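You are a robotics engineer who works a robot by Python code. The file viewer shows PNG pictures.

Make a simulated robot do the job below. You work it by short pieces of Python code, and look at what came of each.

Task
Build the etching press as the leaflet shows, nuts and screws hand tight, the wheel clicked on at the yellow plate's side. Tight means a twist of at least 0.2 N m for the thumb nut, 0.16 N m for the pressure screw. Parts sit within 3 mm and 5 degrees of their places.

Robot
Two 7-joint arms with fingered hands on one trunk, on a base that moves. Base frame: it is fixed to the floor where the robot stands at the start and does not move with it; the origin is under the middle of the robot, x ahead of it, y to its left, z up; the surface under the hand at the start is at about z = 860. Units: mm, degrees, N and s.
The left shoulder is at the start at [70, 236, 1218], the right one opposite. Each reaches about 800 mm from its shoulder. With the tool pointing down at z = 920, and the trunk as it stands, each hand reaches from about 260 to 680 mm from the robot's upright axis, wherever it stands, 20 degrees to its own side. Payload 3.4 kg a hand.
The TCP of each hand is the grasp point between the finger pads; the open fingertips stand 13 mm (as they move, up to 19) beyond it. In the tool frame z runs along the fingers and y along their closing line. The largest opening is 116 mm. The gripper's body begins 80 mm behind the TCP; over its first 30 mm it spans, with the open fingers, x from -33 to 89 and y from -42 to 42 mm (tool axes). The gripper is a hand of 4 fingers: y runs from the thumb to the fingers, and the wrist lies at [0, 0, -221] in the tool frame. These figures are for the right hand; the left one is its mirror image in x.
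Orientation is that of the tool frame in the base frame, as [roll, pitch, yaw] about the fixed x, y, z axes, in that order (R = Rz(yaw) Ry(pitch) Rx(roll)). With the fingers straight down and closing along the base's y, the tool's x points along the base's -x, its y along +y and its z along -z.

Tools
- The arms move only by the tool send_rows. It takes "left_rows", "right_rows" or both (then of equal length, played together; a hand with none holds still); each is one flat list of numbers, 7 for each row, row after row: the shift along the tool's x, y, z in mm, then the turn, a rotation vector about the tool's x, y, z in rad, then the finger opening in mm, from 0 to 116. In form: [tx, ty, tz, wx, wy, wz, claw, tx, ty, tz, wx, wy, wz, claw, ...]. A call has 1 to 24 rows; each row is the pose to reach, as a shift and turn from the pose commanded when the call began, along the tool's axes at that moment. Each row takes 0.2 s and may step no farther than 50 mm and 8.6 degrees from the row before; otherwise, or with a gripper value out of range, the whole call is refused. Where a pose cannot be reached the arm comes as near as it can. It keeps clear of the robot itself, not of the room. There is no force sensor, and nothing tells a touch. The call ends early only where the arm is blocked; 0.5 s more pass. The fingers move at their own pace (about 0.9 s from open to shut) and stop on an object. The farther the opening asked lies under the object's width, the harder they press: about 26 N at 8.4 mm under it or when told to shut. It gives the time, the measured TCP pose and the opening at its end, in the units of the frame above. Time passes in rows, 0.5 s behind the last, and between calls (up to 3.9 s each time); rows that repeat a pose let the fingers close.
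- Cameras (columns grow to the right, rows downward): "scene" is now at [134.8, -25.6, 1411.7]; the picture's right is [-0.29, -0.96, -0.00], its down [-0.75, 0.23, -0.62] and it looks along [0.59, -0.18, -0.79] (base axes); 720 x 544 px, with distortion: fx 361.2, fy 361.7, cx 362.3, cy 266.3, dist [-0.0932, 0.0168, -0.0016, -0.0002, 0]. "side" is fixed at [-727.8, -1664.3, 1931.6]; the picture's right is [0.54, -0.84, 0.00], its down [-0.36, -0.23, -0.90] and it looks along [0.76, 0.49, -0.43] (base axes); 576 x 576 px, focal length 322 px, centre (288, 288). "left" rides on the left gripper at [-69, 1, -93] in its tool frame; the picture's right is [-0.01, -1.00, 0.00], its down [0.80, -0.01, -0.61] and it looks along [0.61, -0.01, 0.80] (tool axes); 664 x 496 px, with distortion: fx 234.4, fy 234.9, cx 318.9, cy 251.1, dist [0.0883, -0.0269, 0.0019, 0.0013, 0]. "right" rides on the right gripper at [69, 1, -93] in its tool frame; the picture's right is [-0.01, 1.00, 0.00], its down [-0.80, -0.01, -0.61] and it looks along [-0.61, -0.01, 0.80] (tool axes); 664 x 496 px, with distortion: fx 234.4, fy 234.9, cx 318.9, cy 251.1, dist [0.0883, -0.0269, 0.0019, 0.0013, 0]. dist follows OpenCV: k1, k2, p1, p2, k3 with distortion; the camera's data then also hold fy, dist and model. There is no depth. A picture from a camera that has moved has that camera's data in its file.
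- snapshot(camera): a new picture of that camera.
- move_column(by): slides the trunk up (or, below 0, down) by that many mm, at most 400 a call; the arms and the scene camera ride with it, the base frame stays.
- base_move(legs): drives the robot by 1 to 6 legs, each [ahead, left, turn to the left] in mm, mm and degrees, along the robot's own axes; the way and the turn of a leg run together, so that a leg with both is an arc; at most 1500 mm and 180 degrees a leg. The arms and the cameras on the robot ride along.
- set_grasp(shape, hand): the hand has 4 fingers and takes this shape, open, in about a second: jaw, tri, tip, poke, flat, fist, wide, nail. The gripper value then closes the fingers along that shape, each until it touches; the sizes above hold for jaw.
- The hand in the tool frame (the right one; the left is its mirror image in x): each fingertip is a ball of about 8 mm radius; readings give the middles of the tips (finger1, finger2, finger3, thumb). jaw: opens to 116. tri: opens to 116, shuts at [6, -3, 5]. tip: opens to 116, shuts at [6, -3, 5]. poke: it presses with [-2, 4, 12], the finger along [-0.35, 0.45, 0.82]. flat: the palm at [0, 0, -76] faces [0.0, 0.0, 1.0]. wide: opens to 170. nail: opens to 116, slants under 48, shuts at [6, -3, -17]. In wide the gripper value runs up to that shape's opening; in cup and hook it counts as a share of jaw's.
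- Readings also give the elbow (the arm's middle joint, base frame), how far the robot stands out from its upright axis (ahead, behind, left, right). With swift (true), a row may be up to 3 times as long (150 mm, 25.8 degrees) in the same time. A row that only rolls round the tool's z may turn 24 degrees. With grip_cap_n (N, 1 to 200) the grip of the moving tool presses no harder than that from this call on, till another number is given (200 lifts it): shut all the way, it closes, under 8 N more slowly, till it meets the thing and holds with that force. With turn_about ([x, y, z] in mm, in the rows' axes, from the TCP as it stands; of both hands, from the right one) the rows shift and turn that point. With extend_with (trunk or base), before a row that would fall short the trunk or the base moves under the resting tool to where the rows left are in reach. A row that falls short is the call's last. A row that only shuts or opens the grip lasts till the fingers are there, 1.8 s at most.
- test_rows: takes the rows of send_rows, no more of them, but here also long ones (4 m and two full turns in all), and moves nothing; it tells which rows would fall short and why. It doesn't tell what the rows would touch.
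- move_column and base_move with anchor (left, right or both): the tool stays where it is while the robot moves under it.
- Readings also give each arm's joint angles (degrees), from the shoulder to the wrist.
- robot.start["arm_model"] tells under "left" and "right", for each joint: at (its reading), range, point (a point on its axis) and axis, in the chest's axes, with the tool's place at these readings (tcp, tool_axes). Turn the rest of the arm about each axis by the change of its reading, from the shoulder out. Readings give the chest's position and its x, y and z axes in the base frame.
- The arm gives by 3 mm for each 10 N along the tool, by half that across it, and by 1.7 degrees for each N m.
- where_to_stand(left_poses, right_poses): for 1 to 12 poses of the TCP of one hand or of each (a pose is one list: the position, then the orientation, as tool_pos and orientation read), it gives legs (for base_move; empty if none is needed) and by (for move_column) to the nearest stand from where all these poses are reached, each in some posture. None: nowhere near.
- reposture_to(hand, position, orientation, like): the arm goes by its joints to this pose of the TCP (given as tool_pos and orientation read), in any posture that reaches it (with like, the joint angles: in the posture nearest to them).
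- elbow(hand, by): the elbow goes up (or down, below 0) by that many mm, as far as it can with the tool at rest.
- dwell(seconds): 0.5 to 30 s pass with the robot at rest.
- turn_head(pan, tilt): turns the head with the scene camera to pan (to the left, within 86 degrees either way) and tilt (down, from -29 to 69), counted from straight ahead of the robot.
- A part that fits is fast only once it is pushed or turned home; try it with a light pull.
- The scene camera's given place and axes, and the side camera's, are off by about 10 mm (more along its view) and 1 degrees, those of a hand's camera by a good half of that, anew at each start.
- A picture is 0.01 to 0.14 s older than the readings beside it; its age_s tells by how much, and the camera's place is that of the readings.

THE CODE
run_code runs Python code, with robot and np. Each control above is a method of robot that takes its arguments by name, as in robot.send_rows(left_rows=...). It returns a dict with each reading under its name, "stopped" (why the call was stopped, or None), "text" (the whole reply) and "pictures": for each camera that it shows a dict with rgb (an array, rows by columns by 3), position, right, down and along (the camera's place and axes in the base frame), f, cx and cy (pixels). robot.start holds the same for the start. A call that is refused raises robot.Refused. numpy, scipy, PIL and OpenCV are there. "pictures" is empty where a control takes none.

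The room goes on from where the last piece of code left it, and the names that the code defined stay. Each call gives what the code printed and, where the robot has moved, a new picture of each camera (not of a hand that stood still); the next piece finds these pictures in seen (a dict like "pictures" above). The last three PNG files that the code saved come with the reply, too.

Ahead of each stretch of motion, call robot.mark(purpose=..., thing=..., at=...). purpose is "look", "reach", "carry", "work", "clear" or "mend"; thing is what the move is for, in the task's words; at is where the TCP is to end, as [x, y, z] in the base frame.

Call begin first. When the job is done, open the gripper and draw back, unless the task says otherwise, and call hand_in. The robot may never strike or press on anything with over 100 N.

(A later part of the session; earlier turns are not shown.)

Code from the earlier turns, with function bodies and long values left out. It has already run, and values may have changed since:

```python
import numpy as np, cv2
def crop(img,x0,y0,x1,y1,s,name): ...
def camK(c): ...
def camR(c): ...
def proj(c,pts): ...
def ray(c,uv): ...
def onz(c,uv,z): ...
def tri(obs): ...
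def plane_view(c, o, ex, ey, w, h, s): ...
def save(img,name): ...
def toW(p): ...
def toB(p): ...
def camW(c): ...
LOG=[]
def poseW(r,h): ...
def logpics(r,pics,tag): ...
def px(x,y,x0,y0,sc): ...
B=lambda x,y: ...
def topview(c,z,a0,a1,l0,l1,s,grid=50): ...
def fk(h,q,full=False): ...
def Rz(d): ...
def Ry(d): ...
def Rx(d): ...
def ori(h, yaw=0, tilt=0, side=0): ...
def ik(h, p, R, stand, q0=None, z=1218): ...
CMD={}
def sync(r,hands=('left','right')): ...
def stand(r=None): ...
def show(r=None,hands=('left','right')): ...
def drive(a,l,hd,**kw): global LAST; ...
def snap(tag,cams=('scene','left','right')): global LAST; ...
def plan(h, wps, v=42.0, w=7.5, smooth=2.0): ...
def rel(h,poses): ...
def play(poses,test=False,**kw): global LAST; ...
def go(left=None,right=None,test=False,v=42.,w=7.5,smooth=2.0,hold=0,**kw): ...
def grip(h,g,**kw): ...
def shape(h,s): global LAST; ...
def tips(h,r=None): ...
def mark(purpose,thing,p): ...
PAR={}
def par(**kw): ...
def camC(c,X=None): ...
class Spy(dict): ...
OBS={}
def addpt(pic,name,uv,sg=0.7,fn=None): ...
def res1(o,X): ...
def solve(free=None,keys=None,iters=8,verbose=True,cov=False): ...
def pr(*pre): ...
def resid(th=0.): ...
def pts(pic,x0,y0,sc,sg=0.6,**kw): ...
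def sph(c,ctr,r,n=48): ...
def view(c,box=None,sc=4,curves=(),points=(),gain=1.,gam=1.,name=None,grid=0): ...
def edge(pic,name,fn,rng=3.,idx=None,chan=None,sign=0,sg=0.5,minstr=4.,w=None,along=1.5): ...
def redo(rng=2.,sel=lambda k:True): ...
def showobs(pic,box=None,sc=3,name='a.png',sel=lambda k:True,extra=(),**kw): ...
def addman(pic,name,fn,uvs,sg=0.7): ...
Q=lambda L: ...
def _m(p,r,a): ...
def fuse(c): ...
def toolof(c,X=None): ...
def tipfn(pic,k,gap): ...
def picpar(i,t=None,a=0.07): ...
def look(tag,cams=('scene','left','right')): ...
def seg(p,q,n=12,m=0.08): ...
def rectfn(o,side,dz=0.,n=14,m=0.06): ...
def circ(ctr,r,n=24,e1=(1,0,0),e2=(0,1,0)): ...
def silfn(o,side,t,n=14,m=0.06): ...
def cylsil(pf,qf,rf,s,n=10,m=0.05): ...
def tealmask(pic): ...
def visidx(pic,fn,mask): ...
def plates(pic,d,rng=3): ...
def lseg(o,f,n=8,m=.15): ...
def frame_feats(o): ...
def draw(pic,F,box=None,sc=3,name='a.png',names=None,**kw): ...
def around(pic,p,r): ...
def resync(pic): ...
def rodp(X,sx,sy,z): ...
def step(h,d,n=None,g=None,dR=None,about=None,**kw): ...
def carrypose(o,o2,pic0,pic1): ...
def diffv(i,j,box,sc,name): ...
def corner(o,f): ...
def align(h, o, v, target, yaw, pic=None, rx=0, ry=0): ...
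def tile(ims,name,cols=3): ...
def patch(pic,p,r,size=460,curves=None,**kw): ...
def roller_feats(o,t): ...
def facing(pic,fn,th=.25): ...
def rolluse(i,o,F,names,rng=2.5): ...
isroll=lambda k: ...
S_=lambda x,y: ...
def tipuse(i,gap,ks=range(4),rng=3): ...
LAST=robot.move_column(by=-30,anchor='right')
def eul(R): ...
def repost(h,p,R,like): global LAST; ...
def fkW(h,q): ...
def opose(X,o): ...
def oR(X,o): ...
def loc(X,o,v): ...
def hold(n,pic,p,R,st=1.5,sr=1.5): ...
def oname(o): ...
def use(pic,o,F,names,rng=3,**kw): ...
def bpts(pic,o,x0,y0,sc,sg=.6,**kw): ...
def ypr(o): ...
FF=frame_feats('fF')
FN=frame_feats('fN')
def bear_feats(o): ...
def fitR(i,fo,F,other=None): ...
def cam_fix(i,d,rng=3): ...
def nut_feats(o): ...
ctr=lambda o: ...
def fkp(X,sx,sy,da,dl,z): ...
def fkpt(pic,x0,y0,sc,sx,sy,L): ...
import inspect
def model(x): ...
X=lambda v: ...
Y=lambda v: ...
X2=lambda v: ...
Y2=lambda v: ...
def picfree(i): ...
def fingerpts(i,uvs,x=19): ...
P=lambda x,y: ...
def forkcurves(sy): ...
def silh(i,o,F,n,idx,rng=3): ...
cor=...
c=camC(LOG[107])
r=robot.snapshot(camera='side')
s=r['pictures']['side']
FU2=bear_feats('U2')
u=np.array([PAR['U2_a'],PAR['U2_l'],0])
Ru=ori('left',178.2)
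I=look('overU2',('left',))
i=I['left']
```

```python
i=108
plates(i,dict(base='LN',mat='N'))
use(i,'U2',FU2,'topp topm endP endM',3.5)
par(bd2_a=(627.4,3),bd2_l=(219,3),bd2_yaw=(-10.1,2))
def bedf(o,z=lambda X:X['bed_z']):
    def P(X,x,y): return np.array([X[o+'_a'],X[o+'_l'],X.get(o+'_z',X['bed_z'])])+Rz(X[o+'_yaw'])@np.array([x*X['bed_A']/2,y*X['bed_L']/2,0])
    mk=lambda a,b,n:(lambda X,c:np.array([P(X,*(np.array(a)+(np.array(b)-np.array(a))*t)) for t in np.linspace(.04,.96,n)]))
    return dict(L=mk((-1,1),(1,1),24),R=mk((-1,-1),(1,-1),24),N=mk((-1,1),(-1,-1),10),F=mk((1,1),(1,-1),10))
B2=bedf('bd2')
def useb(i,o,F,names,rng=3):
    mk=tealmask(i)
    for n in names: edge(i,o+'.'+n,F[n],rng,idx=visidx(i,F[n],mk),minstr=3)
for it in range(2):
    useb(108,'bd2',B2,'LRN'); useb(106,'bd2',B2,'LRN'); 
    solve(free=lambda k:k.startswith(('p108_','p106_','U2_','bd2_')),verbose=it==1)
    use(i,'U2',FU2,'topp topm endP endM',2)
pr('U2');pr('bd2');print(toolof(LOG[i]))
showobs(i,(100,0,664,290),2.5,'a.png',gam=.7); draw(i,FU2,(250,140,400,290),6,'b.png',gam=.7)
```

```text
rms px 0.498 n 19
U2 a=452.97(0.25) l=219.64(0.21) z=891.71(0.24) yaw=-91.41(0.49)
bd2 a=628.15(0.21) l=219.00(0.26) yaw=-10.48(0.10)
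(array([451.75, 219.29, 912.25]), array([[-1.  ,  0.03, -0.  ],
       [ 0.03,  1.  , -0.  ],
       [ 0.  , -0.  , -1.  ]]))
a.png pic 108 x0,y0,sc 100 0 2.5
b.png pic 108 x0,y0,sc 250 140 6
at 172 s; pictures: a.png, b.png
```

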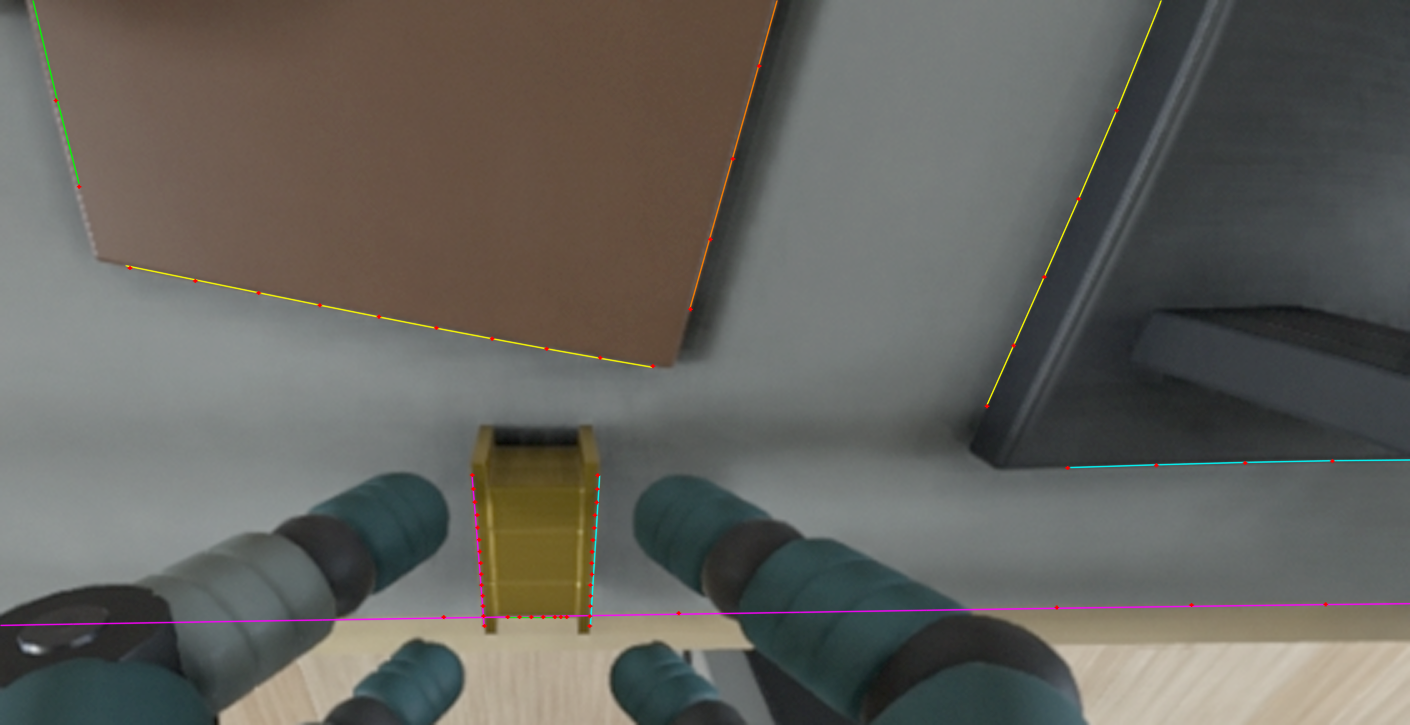

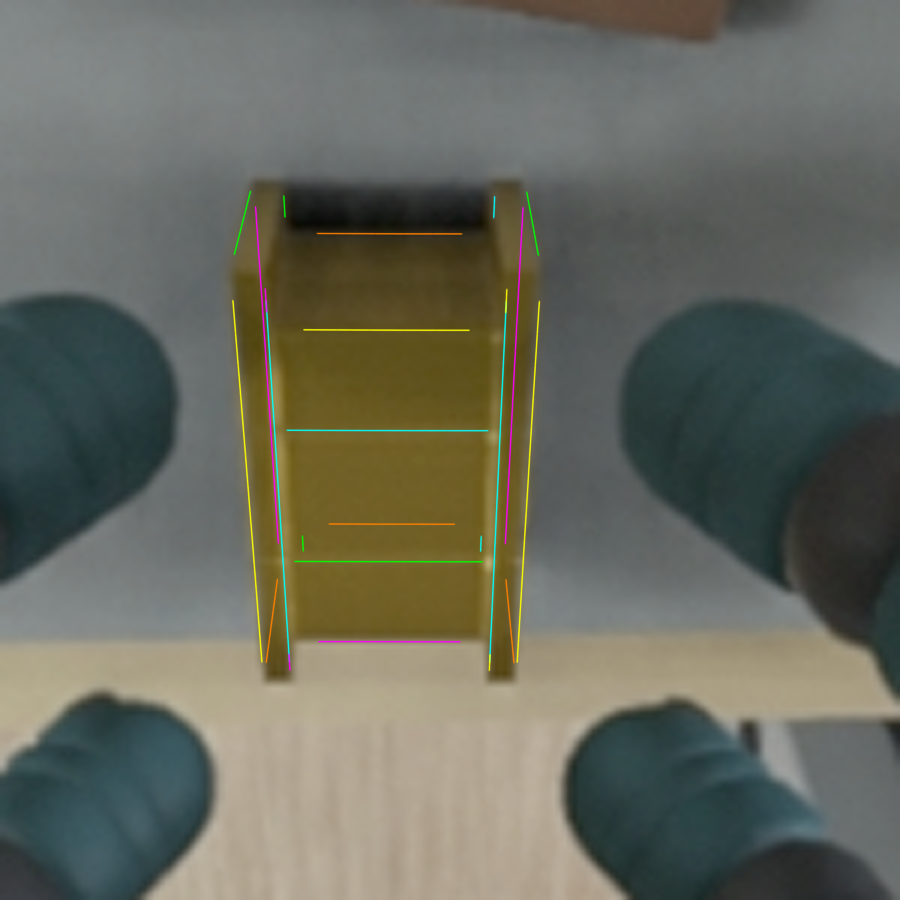

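```python
c=camC(LOG[108]); e=[onz(c,px(x,y,250,140,6),891.7)[0] for x,y in [(250,270),(522,270),(278,682),(502,682)]]; print(np.round(e,1),np.mean(e,0))
p0=toolof(LOG[108])[0]
tg=np.array([PAR['U2_a'],PAR['U2_l'],889.4]); d=tg-p0
Ru=Rx(0.15)@Ry(-0.2)@ori('left',178.6)
go(left=[(CMD['left'][0]+d,Ru,34,15)]); grip('left',14); show(hands=('left',)); print(tips('left').round(1))
assert 20<LAST['left_finger_gap']<26
mark('carry','upper bearing',[470,260,1010])
pl=CMD['left'][0].copy(); prr=CMD['right'][0].copy()
go(left=[(pl+[0,0,20],Ru,14,12),(np.array([470,260,1010.]),Ru,14,15)],right=[(np.array([575,-140,1045.]),ori('right',95),60)]); show()
I=look('liftU2',('left',)); view(I['left'],(230,140,420,330),4,gam=.7,name='a.png')
```

```text
[[474.1 230.  891.7]
 [473.6 208.2 891.7]
 [432.4 231.1 891.7]
 [431.8 209.  891.7]] [452.98 219.58 891.7 ]
left pos [451.7 219.1 888.7] z [ 0.01  0.   -1.  ] y [0.02 1.   0.  ] gap 22.0 | vs cmd [-2.3 -0.  -0.5] [-0.06 -0.1   0.  ] q [88, 83, -105, 136, -104, 78, -37]
t 175.2 stand [123.8 -61.1  -0.1] chest z 1189.4 stopped None
[[470.3 238.  885. ]
 [432.8 236.8 884.2]
 [432.6 204.  884.7]
 [470.1 202.1 885.3]]
left pos [ 470.1  260.7 1010.8] z [ 0.01  0.   -1.  ] y [0.02 1.   0.  ] gap 22.0 | vs cmd [0.1 0.7 0.8] [-0.06 -0.1   0.  ] q [99, 89, -90, 132, -84, 96, -48]
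right pos [ 574.6 -140.9 1044.2] z [-0.  0. -1.] y [-1.   -0.08  0.  ] gap 58.8 | vs cmd [-0.4 -0.9 -0.8] [ 0.09  0.11 -0.3 ] q [108, 31, -97, 100, -75, 89, 64]
t 178.6 stand [123.8 -61.1  -0.1] chest z 1189.8 stopped None
liftU2 {'left': 109}
a.png pic 109 x0,y0,sc 230 140 4
at 179 s; pictures: scene, right, left, side, a.png
```

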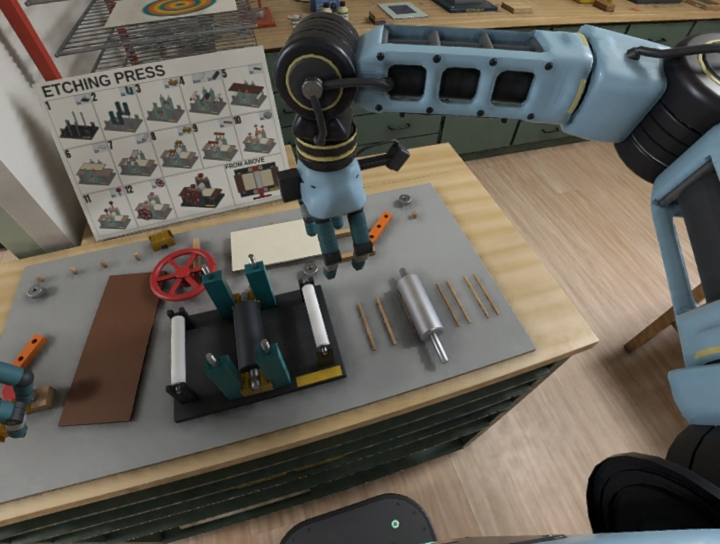

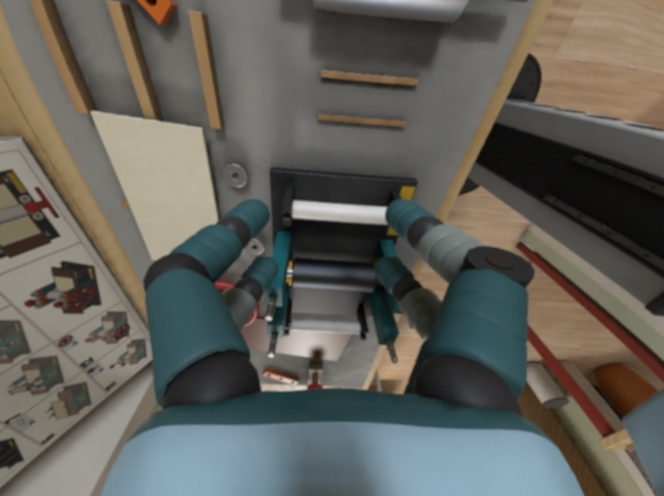

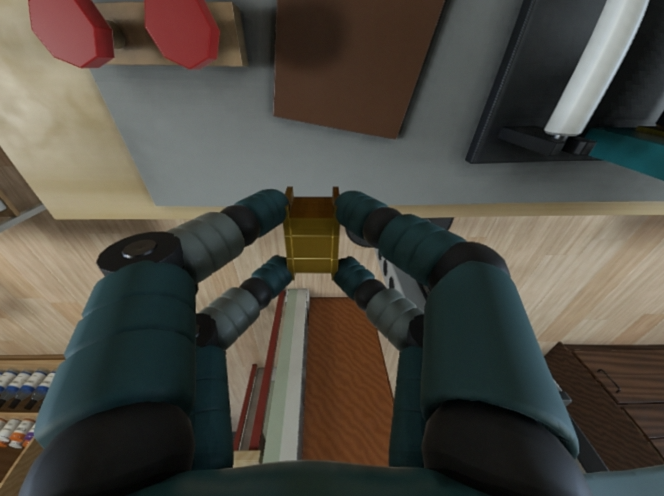

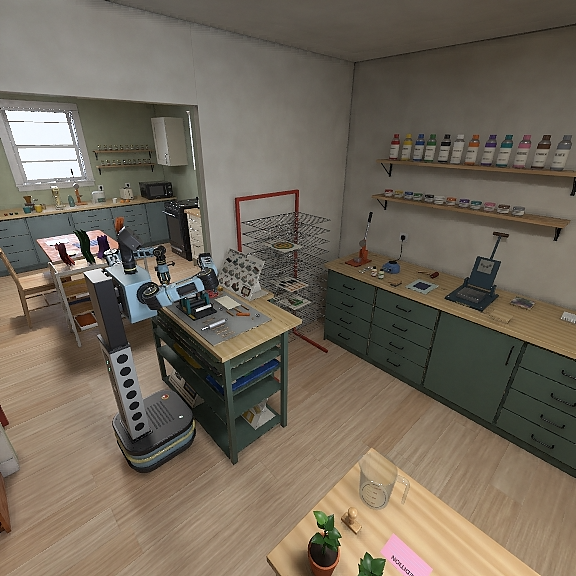

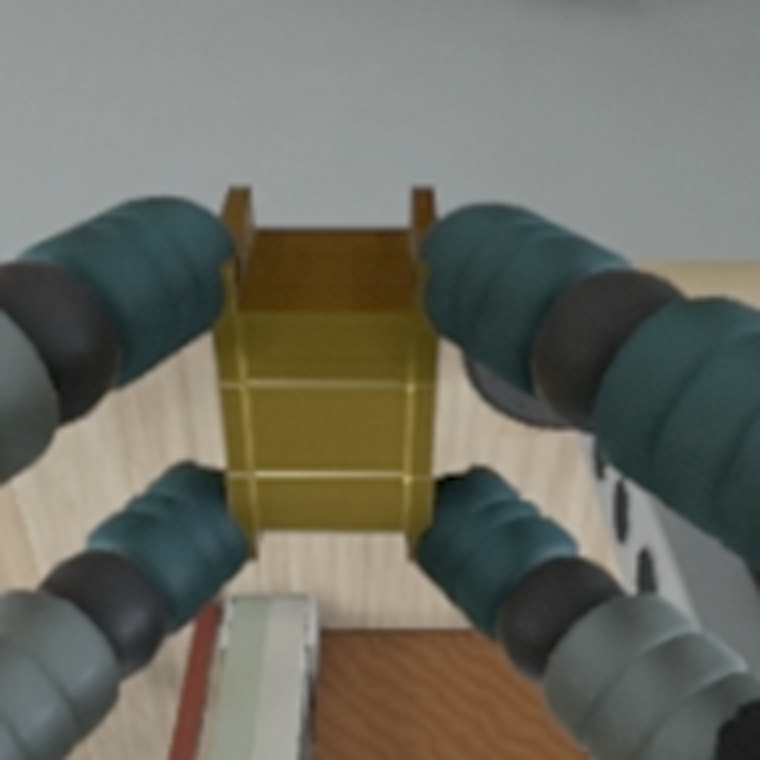

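```python
i=109; p,R=toolof(LOG[i]); hold('g6',i,p+[0.8,0,2.8],Rz(-91.4),1.5,1.5)
G6=bear_feats(('g6',i))
I=look('preDrive',('right','scene'))
tile([draw(i,G6,(260,170,370,295),6,None,gam=.7)],'a.png',1)
view(94,(260,305,395,395),7,name='b.png',gam=.8)
view(I['scene'],(135,235,230,315),9,name='c.png',gam=.8)
```

```text
preDrive {'right': 110, 'scene': 111}
b.png pic 94 x0,y0,sc 260 305 7
c.png pic 111 x0,y0,sc 135 235 9
at 179 s; pictures: a.png, b.png, c.png
```

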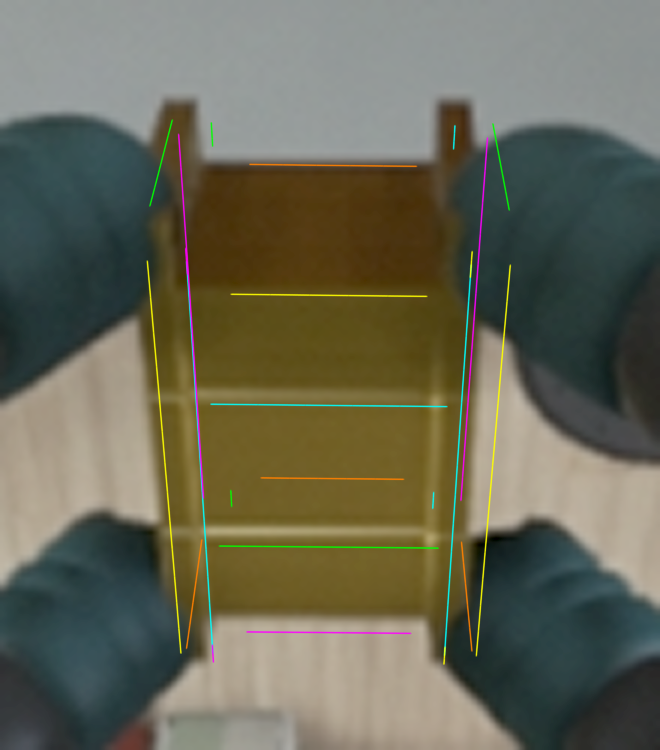

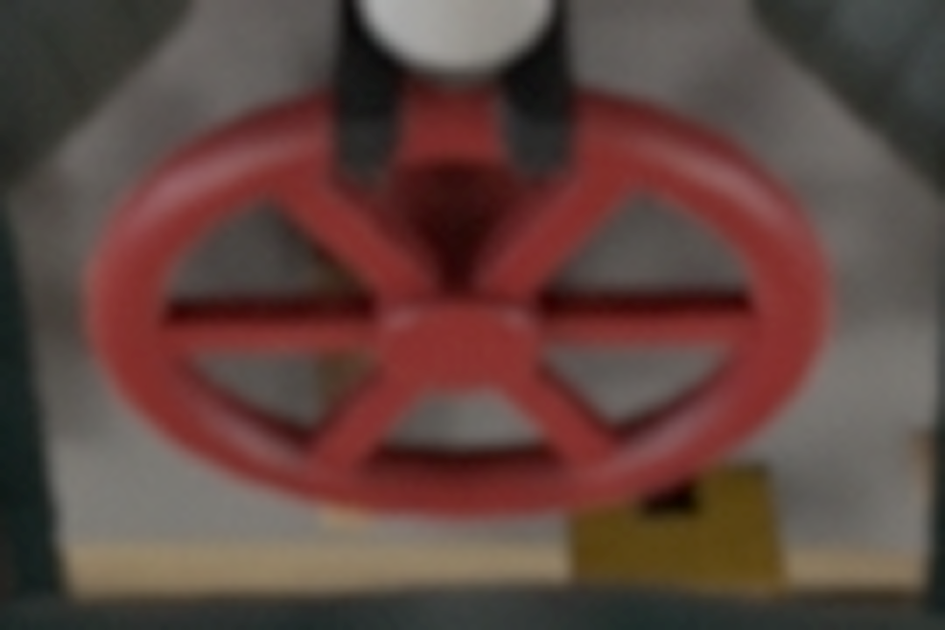

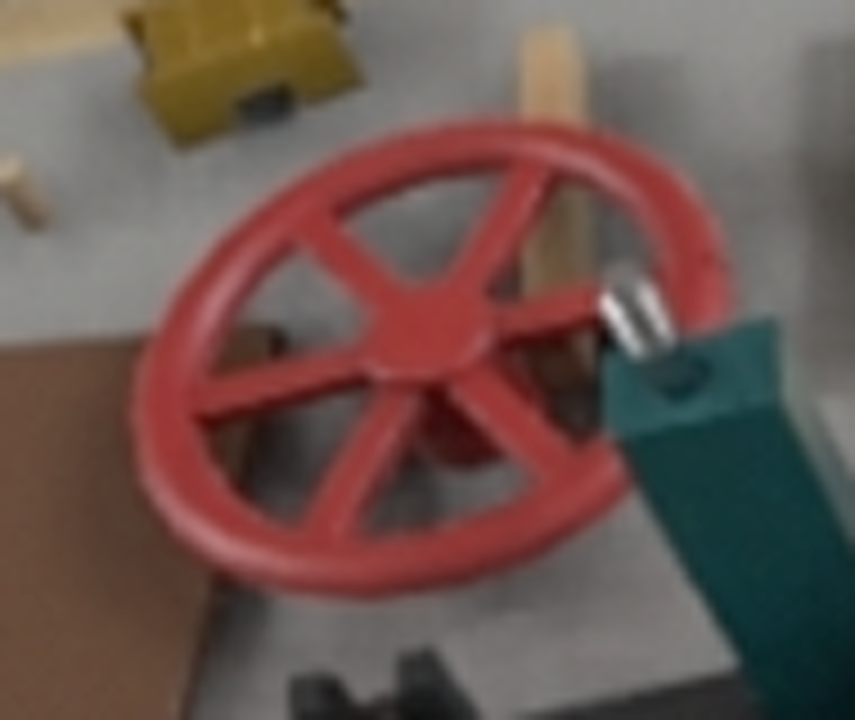

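```python
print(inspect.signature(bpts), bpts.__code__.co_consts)
c94,c111=camC(LOG[94]),camC(LOG[111])
print(tri([(c94,px(460,348,260,305,7)),(c111,px(430,332,135,235,9))]))
print(onz(c111,px(470,468,135,235,9),870))
def torus(o,s,n=48):
    def f(X,c):
        th=np.linspace(0,2*np.pi,n,endpoint=False); rad=np.c_[np.cos(th),np.sin(th),0*th]; tan=np.c_[-np.sin(th),np.cos(th),0*th]
        R=oR(X,o); C=loc(X,o,[0,0,0])+(rad*X['wh_R'])@R.T; tan=tan@R.T; rad=rad@R.T
        v=C-np.array(c['position']); nn=np.cross(tan,v); nn/=np.linalg.norm(nn,axis=1)[:,None]
        ax=R[:,2]; sg=np.sign(np.einsum('ij,ij->i',nn,rad)); 
        return C+nn*(sg*s*X['wh_r'])[:,None]
    return f
par(WH_a=(718,20),WH_l=(100,20),WH_z=(915,20),WH_yaw=(0,10),wh_R=(49,10),wh_r=(5.5,3))
print(np.array(c94['position']), LOG[94]['position'])
```

```text
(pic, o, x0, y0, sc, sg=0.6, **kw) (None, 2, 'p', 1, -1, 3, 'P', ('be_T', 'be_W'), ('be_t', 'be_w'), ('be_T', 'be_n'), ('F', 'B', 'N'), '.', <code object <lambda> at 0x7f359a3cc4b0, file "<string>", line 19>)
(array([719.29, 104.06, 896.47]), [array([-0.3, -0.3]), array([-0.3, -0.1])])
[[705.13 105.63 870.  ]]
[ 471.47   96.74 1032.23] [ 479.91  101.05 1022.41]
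at 179 s; pictures: none, as the robot has not moved
```

```python
PAR.update(WH_a=719.3,WH_l=104.1,WH_z=892,wh_R=50,wh_r=5)
TO,TI=torus('WH',1),torus('WH',-1)
def redness(i):
    im=LOG[i]['rgb'].astype(float); return im[...,0]-0.5*(im[...,1]+im[...,2])
tile([draw(j,dict(o=TO,i=TI),b,s,None,gam=.8) for j,b,s in [(94,(260,305,395,395),5),(111,(135,235,230,315),6),(102,(470,0,664,90),3),(106,(560,0,664,230),2)]],'a.png',2)
```

```text
at 179 s; pictures: a.png
```

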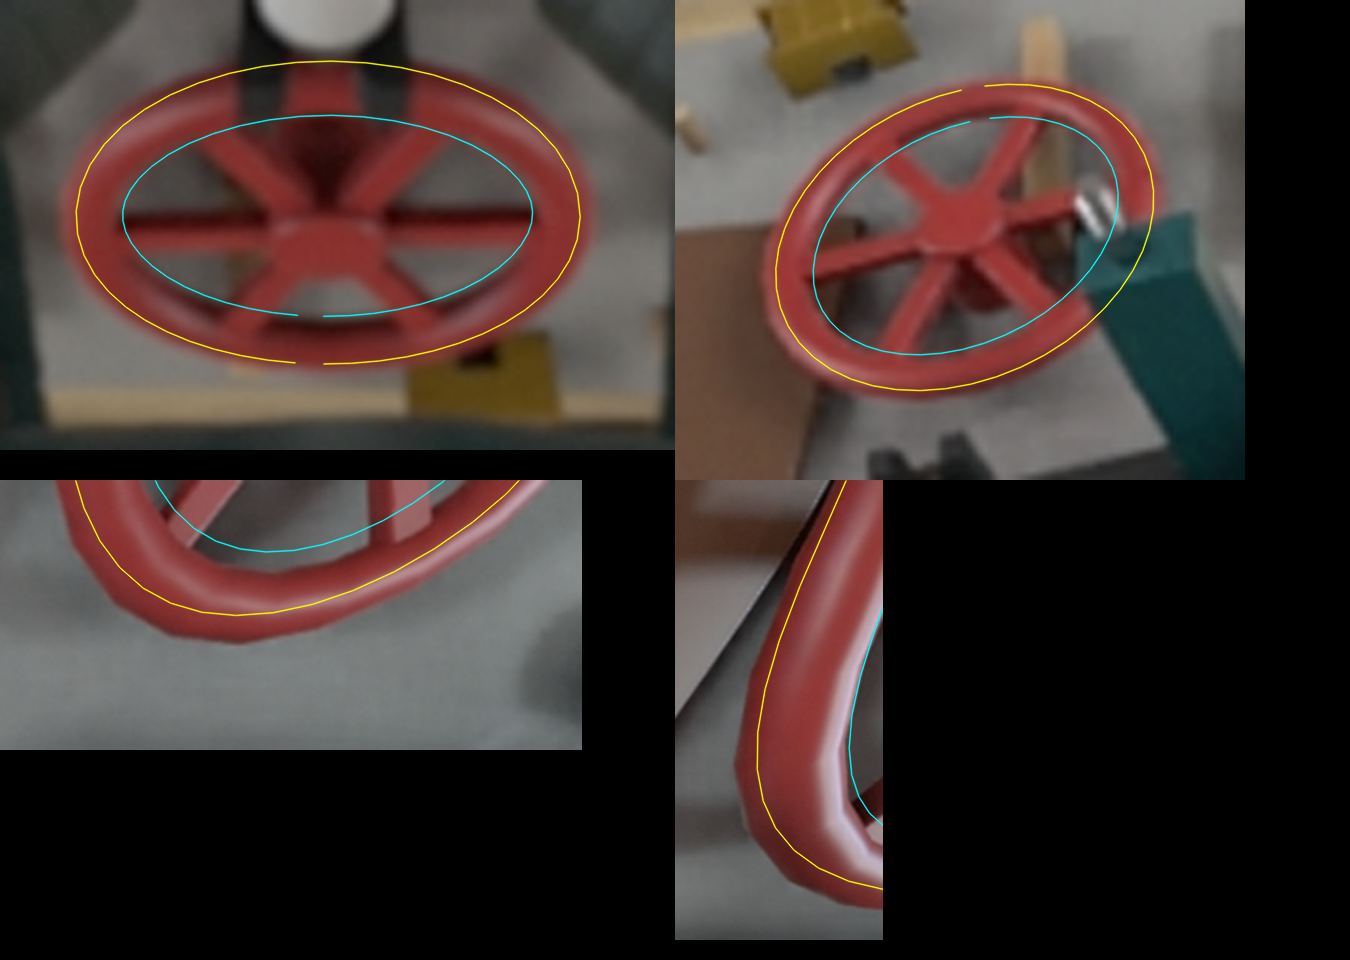

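```python
PAR.update(WH_a=718.3,wh_R=52.5,wh_r=5.8)
def redidx(i,fn,s):
    c=camC(LOG[i]); im=LOG[i]['rgb'].astype(float); H,W=im.shape[:2]
    uv=proj(c,fn(PAR,c)); um=proj(c,torus('WH',0)(PAR,c)); out=[]
    for j,(u,m) in enumerate(zip(uv,um)):
        o=u+(u-m)*0.7
        if not all(3<q[0]<W-4 and 3<q[1]<H-4 for q in (u,m,o)): continue
        a=im[int(m[1]+.5),int(m[0]+.5)]; b=im[int(o[1]+.5),int(o[0]+.5)]
        if a[0]>1.5*a[1] and b[0]<1.2*b[1] and b[0]>.8*b[1] and b.mean()>40: out.append(j)
    return out
for it in range(3):
    for j in (92,94,95,111,101,102,103,106):
        for n,fn in (('o',TO),('i',TI)):
            idx=redidx(j,fn,1)
            if idx: edge(j,'WH.'+n,fn,4 if it==0 else 2.5,idx=idx,minstr=3)
    solve(free=lambda k:k.startswith(('WH_','wh_')) and k!='WH_yaw',verbose=it==2)
pr('WH','wh')
i=109
for it in range(2):
    use(i,'g6',G6,'endP endM lowP lowM topp topm',3.5 if it==0 else 2); solve(free=lambda k:k.startswith('g6_'),verbose=it==1)
pr('g6')
tile([draw(j,dict(o=TO,i=TI),b,s,None,gam=.8) for j,b,s in [(94,(260,305,395,395),5),(111,(135,235,230,315),6),(102,(470,0,664,90),3)]]+[showobs(i,(260,170,370,295),4,None,gam=.7)],'a.png',2)
view(109,(0,0,280,110),5,name='b.png',gam=.8); view(102,(130,160,290,260),6,name='c.png',gam=.8)
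```

```text
rms px 0.758 n 5
WH a=717.59(0.16) l=104.35(0.15) z=892.82(0.15) yaw=0.00(0.00)
wh R=51.82(0.13) r=5.58(0.05)
rms px 0.441 n 6
g6 a=-0.14(0.26) l=1.30(0.11) z=-0.55(0.41) yaw=0.43(0.59) ry=-0.04(1.22) rx=0.16(0.44)
b.png pic 109 x0,y0,sc 0 0 5
c.png pic 102 x0,y0,sc 130 160 6
at 179 s; pictures: a.png, b.png, c.png
```

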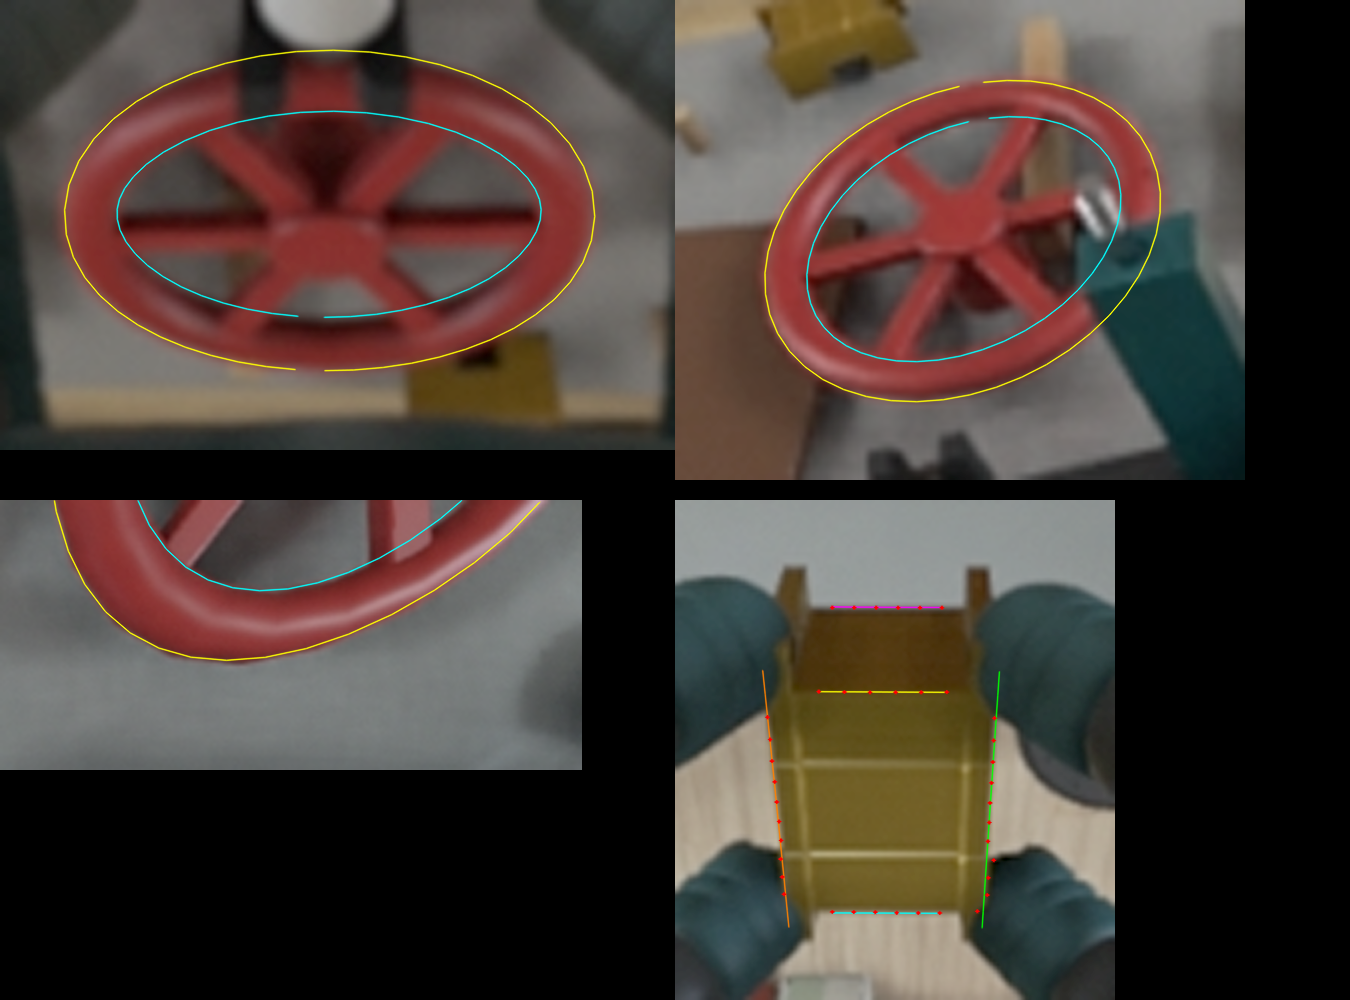

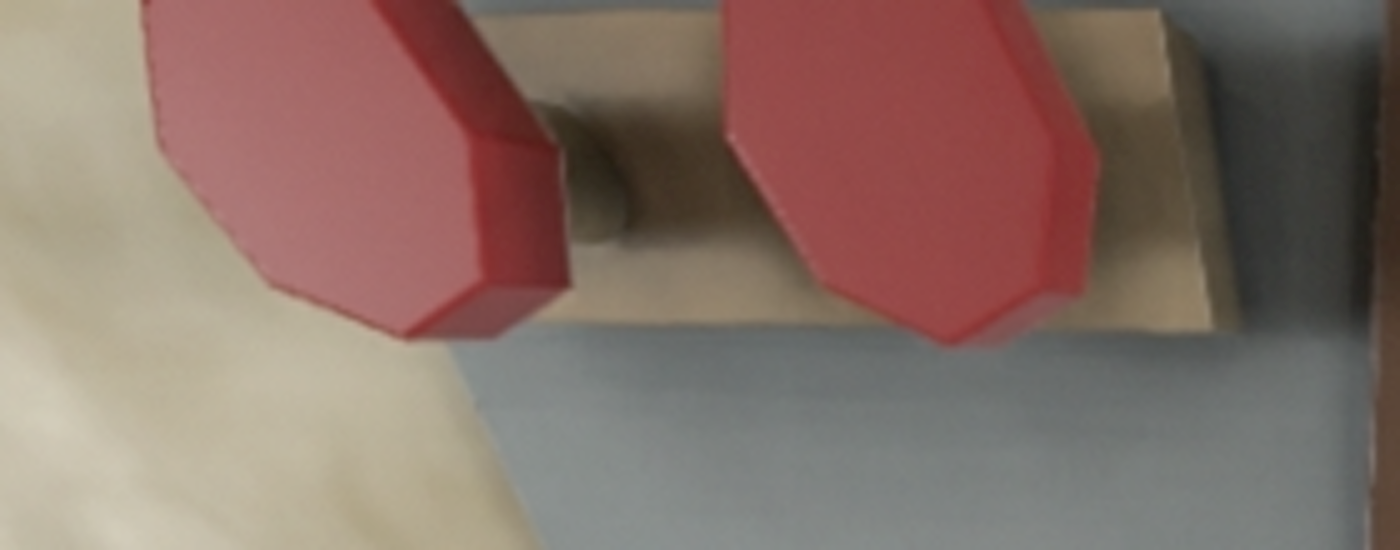

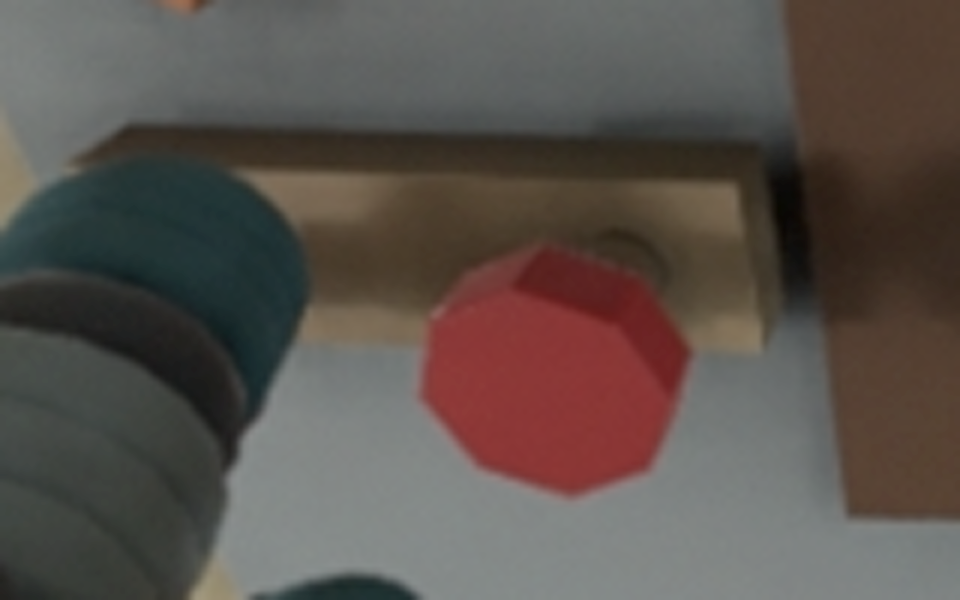

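```python
c109,c102=camC(LOG[109]),camC(LOG[102])
print(tri([(c109,px(1210,332,0,0,5)),(c102,px(762,350,130,160,6))]),tri([(c109,px(1160,10,0,0,5)),(c102,px(740,183,130,160,6))]))
mark('reach','bed',[628,219,881])
drive(123,150,0); show()
I=look('stand3',('scene','right','left'))
Rb=ori('right',169.5)
go(right=[(np.array([600,170,1045.]),ori('right',140),100),(np.array([628,219,960.]),Rb,116),(np.array([628,219,879.]),Rb,116),(np.array([440,215,879.]),ori('right',180),116),(np.array([440,215,900.]),ori('right',180),116),(np.array([367,215,900.]),ori('right',180),116),(np.array([367,215,875.]),ori('right',180),116),(np.array([367,215,960.]),ori('right',180),116),(np.array([549,300,960.]),ori('right',90),116),(np.array([549,142,945.]),ori('right',90),116)],test=True)
```

```text
(array([535.51, 311.72, 886.8 ]), [array([-0.5, -0. ]), array([ 0.3, -0. ])]) (array([565.39, 310.57, 887.65]), [array([-0., -0.]), array([ 0., -0.])])
left pos [ 467.3  471.7 1010.5] z [ 0.  0. -1.] y [0.02 1.   0.  ] gap 22.0 | vs cmd [0. 0. 0.] [0. 0. 0.] q [99, 89, -90, 133, -84, 96, -48]
right pos [ 574.3   71.9 1045. ] z [-0.  0. -1.] y [-1.   -0.08  0.  ] gap 58.8 | vs cmd [0. 0. 0.] [0. 0. 0.] q [108, 31, -97, 100, -75, 89, 64]
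t 180.8 stand [121.8 149.9   0.1] chest z 1190.4 stopped None
stand3 {'scene': 112, 'right': 113, 'left': 114}
every row is in reach
right fingertips at the last pose, as now bent (base frame): [[526.0, -6.0, 940.0], [534.0, 32.0, 941.0], [607.0, 13.0, 941.0], [599.0, -24.0, 940.0]]
at 181 s; pictures: scene, right, left, side
```

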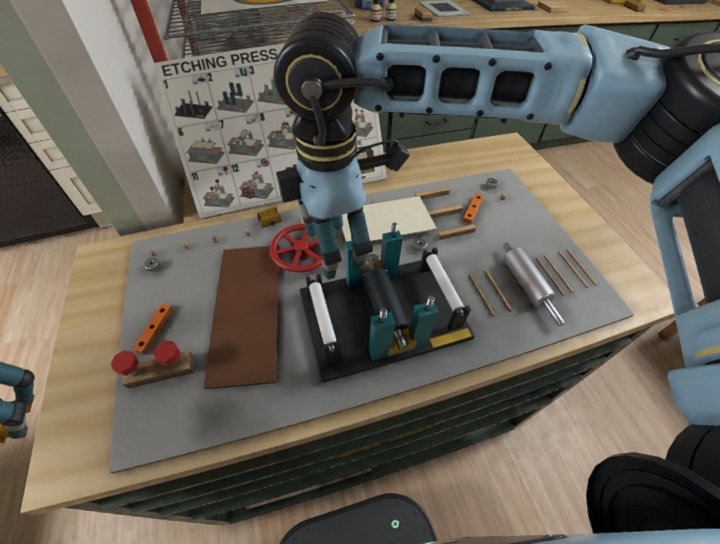

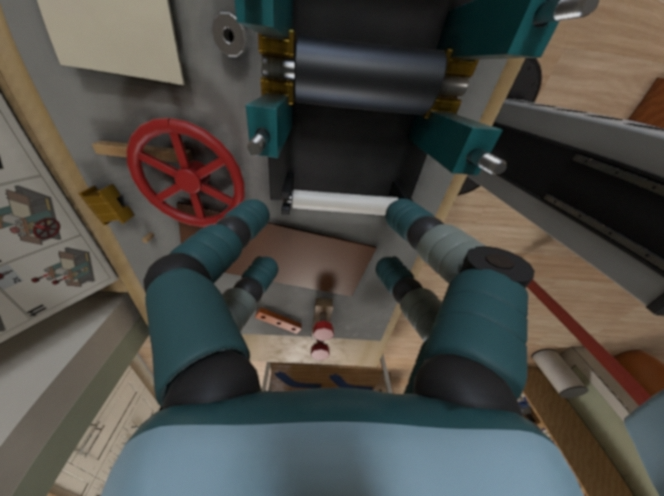

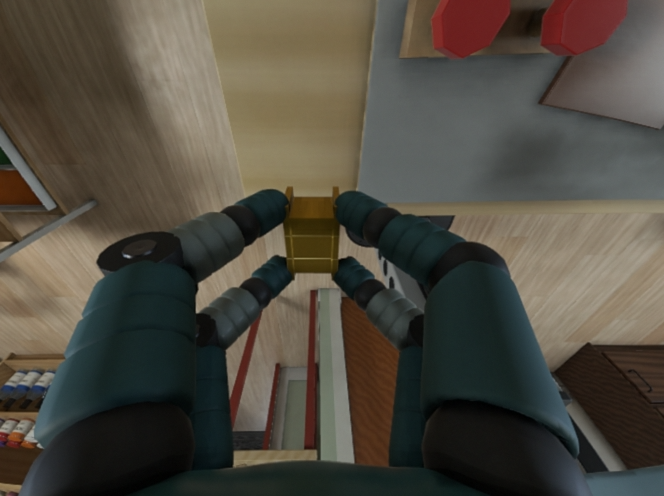

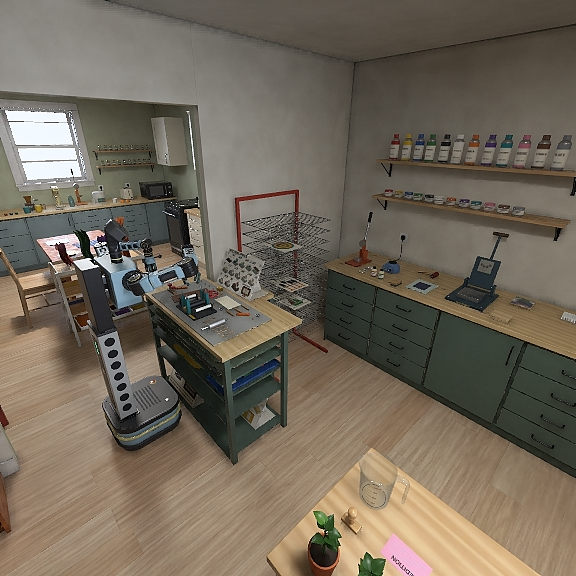

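```python
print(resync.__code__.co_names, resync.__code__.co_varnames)
i=113
use(i,'fN',FN,'topOL topIL topNL topFL vOFL',3); use(i,'fF',FF,'topOL topIL topNL topFL vONL',3); plates(i,dict(felt='LN'))
for n,fn in (('o',TO),('i',TI)): edge(i,'WH.'+n,fn,3,idx=redidx(i,fn,1),minstr=3)
solve(free=picfree(i)); pr('p113'); print(toolof(LOG[i])[0],CMD['right'][0])
showobs(i,(30,0,600,300),2.5,'a.png',gam=.7)
```

```text
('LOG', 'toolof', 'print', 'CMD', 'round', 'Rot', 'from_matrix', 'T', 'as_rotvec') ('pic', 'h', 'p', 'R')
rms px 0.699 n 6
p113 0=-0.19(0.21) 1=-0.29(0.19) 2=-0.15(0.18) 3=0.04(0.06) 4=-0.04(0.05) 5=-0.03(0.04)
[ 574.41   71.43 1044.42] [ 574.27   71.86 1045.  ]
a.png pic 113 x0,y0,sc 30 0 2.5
at 181 s; pictures: a.png
```

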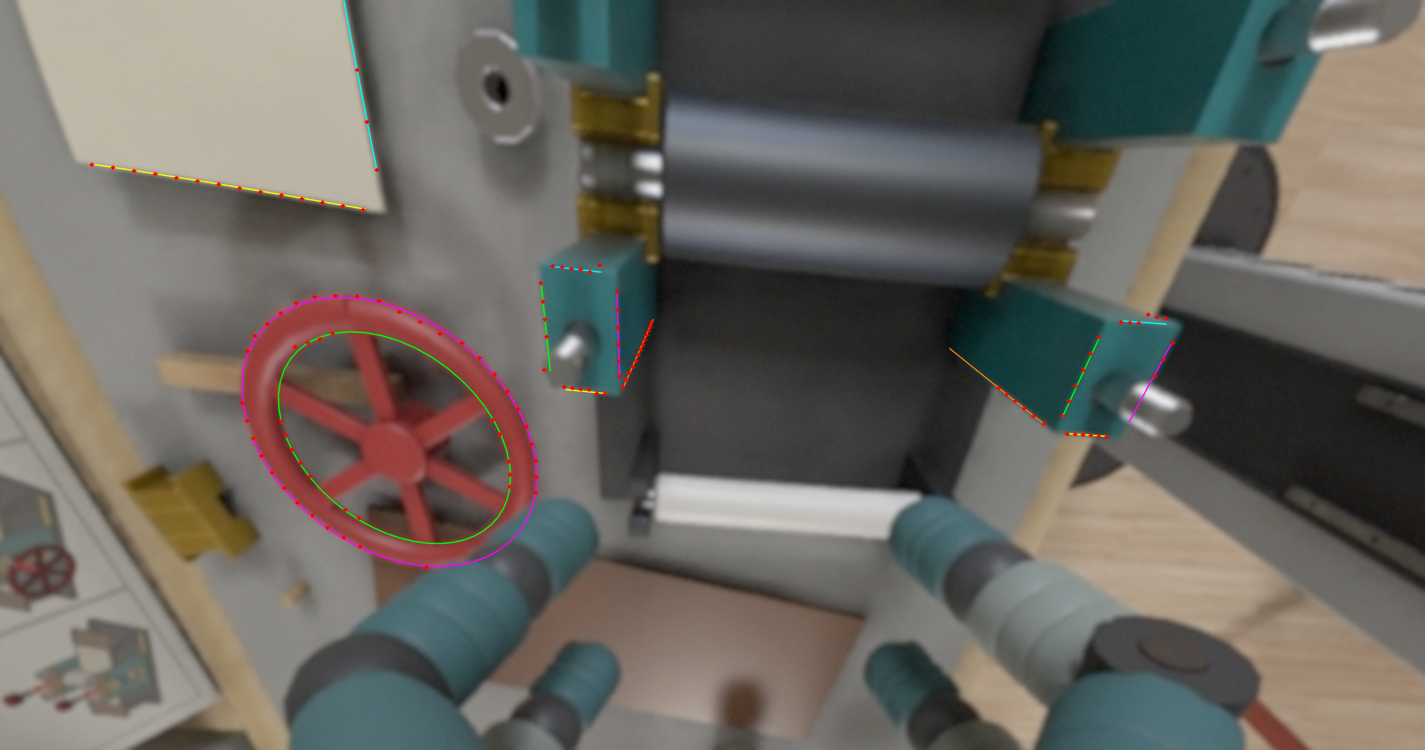

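```python
resync(113); resync(114)
bc=np.array([PAR['bd2_a'],PAR['bd2_l'],0]); Rb=ori('right',180+PAR['bd2_yaw']); gp=bc+Rz(PAR['bd2_yaw'])@np.array([4.,0,0])
go(right=[(np.array([605,185,1035.]),ori('right',140),105),(gp+[0,0,950],Rb,116),(gp+[0,0,895],Rb,116,28)]); show(hands=('right',)); print(tips('right').round(1))
I=look('overBed2',('right',)); i=I['right']
for it in range(2):
    useb(i,'bd2',B2,'LRN'); plates(i,dict(base='L')); solve(free=lambda k:k.startswith(('p%d_'%i,'bd2_')),verbose=it)
pr('bd2'); print(toolof(LOG[i])[0],gp)
showobs(i,None,1.5,'a.png',gam=.7)
```

```text
resync right [ 0.14 -0.43 -0.58] [-0.03  0.   -0.01]
resync left [-0.33 -0.36 -0.26] [0.02 0.01 0.04]
right pos [632.2 218.1 896.4] z [ 0. -0. -1.] y [-0.18 -0.98 -0.  ] gap 115.3 | vs cmd [ 0.1 -0.1  1.4] [-0.02 -0.1   0.08] q [87, -5, -101, 57, -86, 79, -18]
t 184.0 stand [121.8 149.9   0.1] chest z 1190.4 stopped None
[[638.5 149.4 892.8]
 [601.3 157.  892.6]
 [625.3 286.1 892.3]
 [662.8 279.7 891. ]]
overBed2 {'right': 115}
rms px 0.477 n 9
bd2 a=628.14(0.12) l=219.01(0.09) yaw=-10.48(0.05)
[631.63 217.93 895.2 ] [632.09 218.27   0.  ]
a.png pic 115 x0,y0,sc 0 0 1.5
at 184 s; pictures: scene, right, side, a.png
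```

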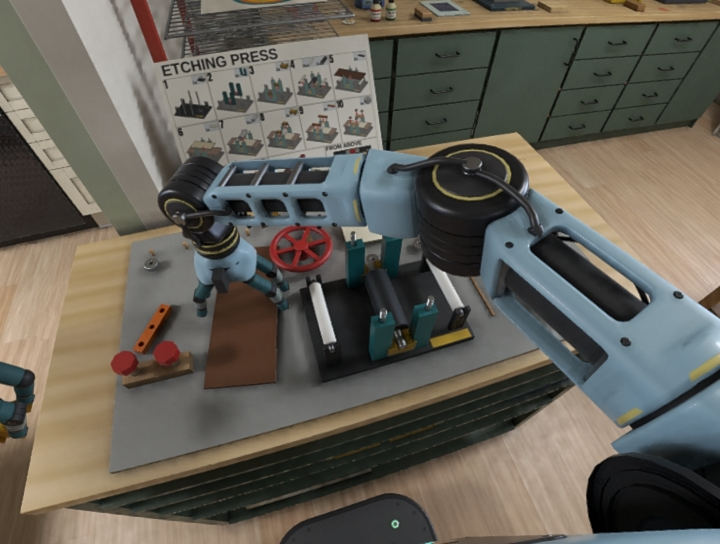

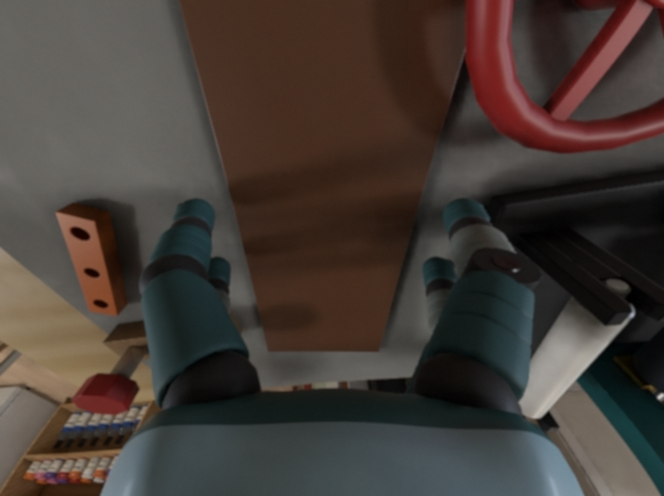

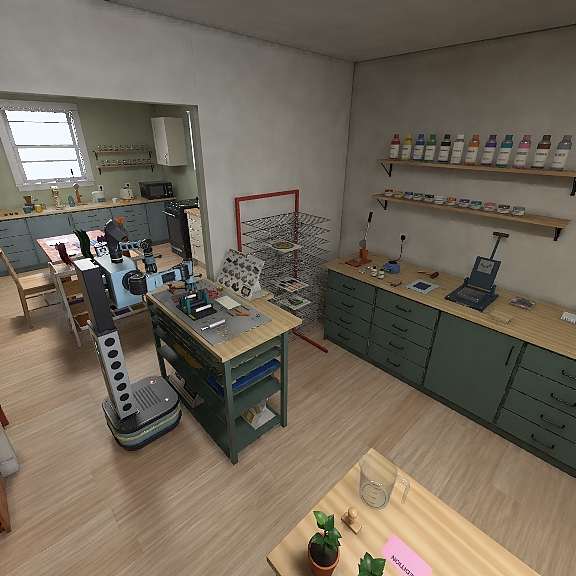

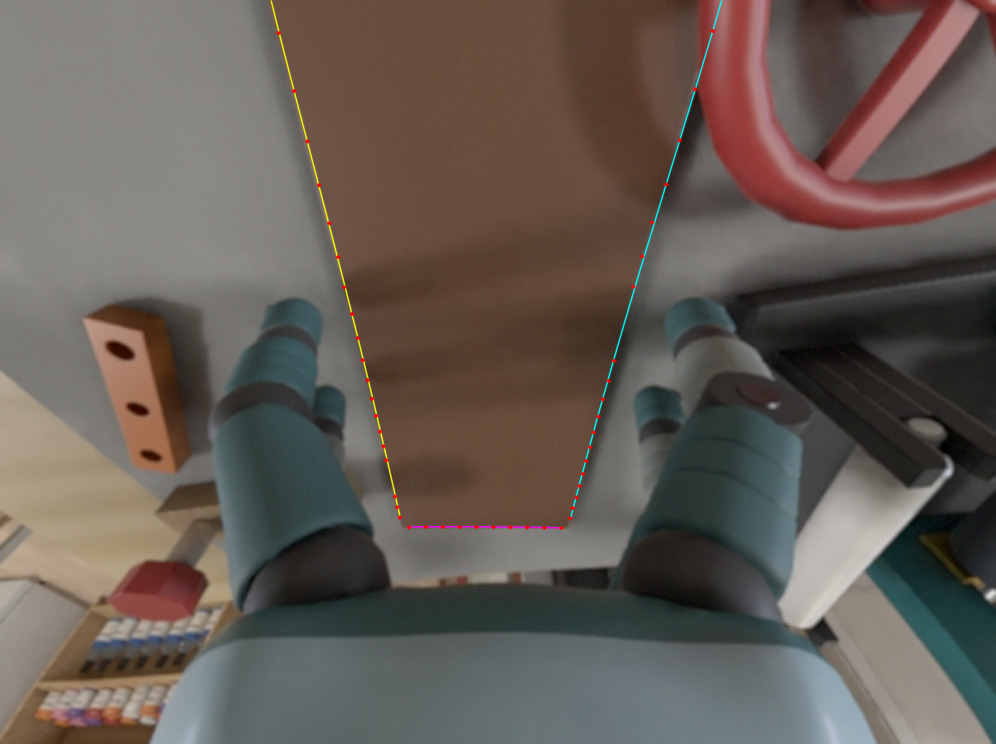

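```python
p=CMD['right'][0]+[0.4,0.4,0]
go(right=[(np.array([p[0],p[1],884.]),Rb,111,10),(np.array([p[0],p[1],878.3]),Rb,111,6)]); grip('right',101); show(hands=('right',)); print(tips('right').round(1))
assert LAST['right_finger_gap']>103
mark('work','bed',[441,217,881])
go(right=[(np.array([560,219,878.3]),ori('right',174),101),(np.array([441,217,878.3]),ori('right',180),101)],v=18); show(hands=('right',)); print(tips('right').round(1))
I=look('dragBed',('right','scene'))
```

```text
right pos [632.8 218.8 882.5] z [ 0. -0. -1.] y [-0.18 -0.98  0.  ] gap 108.9 | vs cmd [0.3 0.1 4.2] [-0.13 -0.18  0.08] q [86, -6, -102, 55, -87, 78, -18]
t 186.1 stand [121.8 149.9   0.1] chest z 1191.8 stopped None
[[641.3 158.3 876.5]
 [603.3 165.9 876.4]
 [624.  280.  876.1]
 [662.7 271.9 876.1]]
right pos [445.7 217.  882.2] z [ 0.01  0.   -1.  ] y [-0.01 -1.   -0.  ] gap 108.7 | vs cmd [ 4.7 -0.   3.9] [ 0.1 -0.5 -0.4] q [92, 4, -106, 105, -93, 75, 12]
t 189.2 stand [121.8 149.9   0.1] chest z 1186.2 stopped None
[[464.6 158.9 876.1]
 [425.8 159.8 875.8]
 [426.4 275.7 875.9]
 [465.9 274.5 876.1]]
dragBed {'right': 116, 'scene': 117}
at 189 s; pictures: scene, right, side
```

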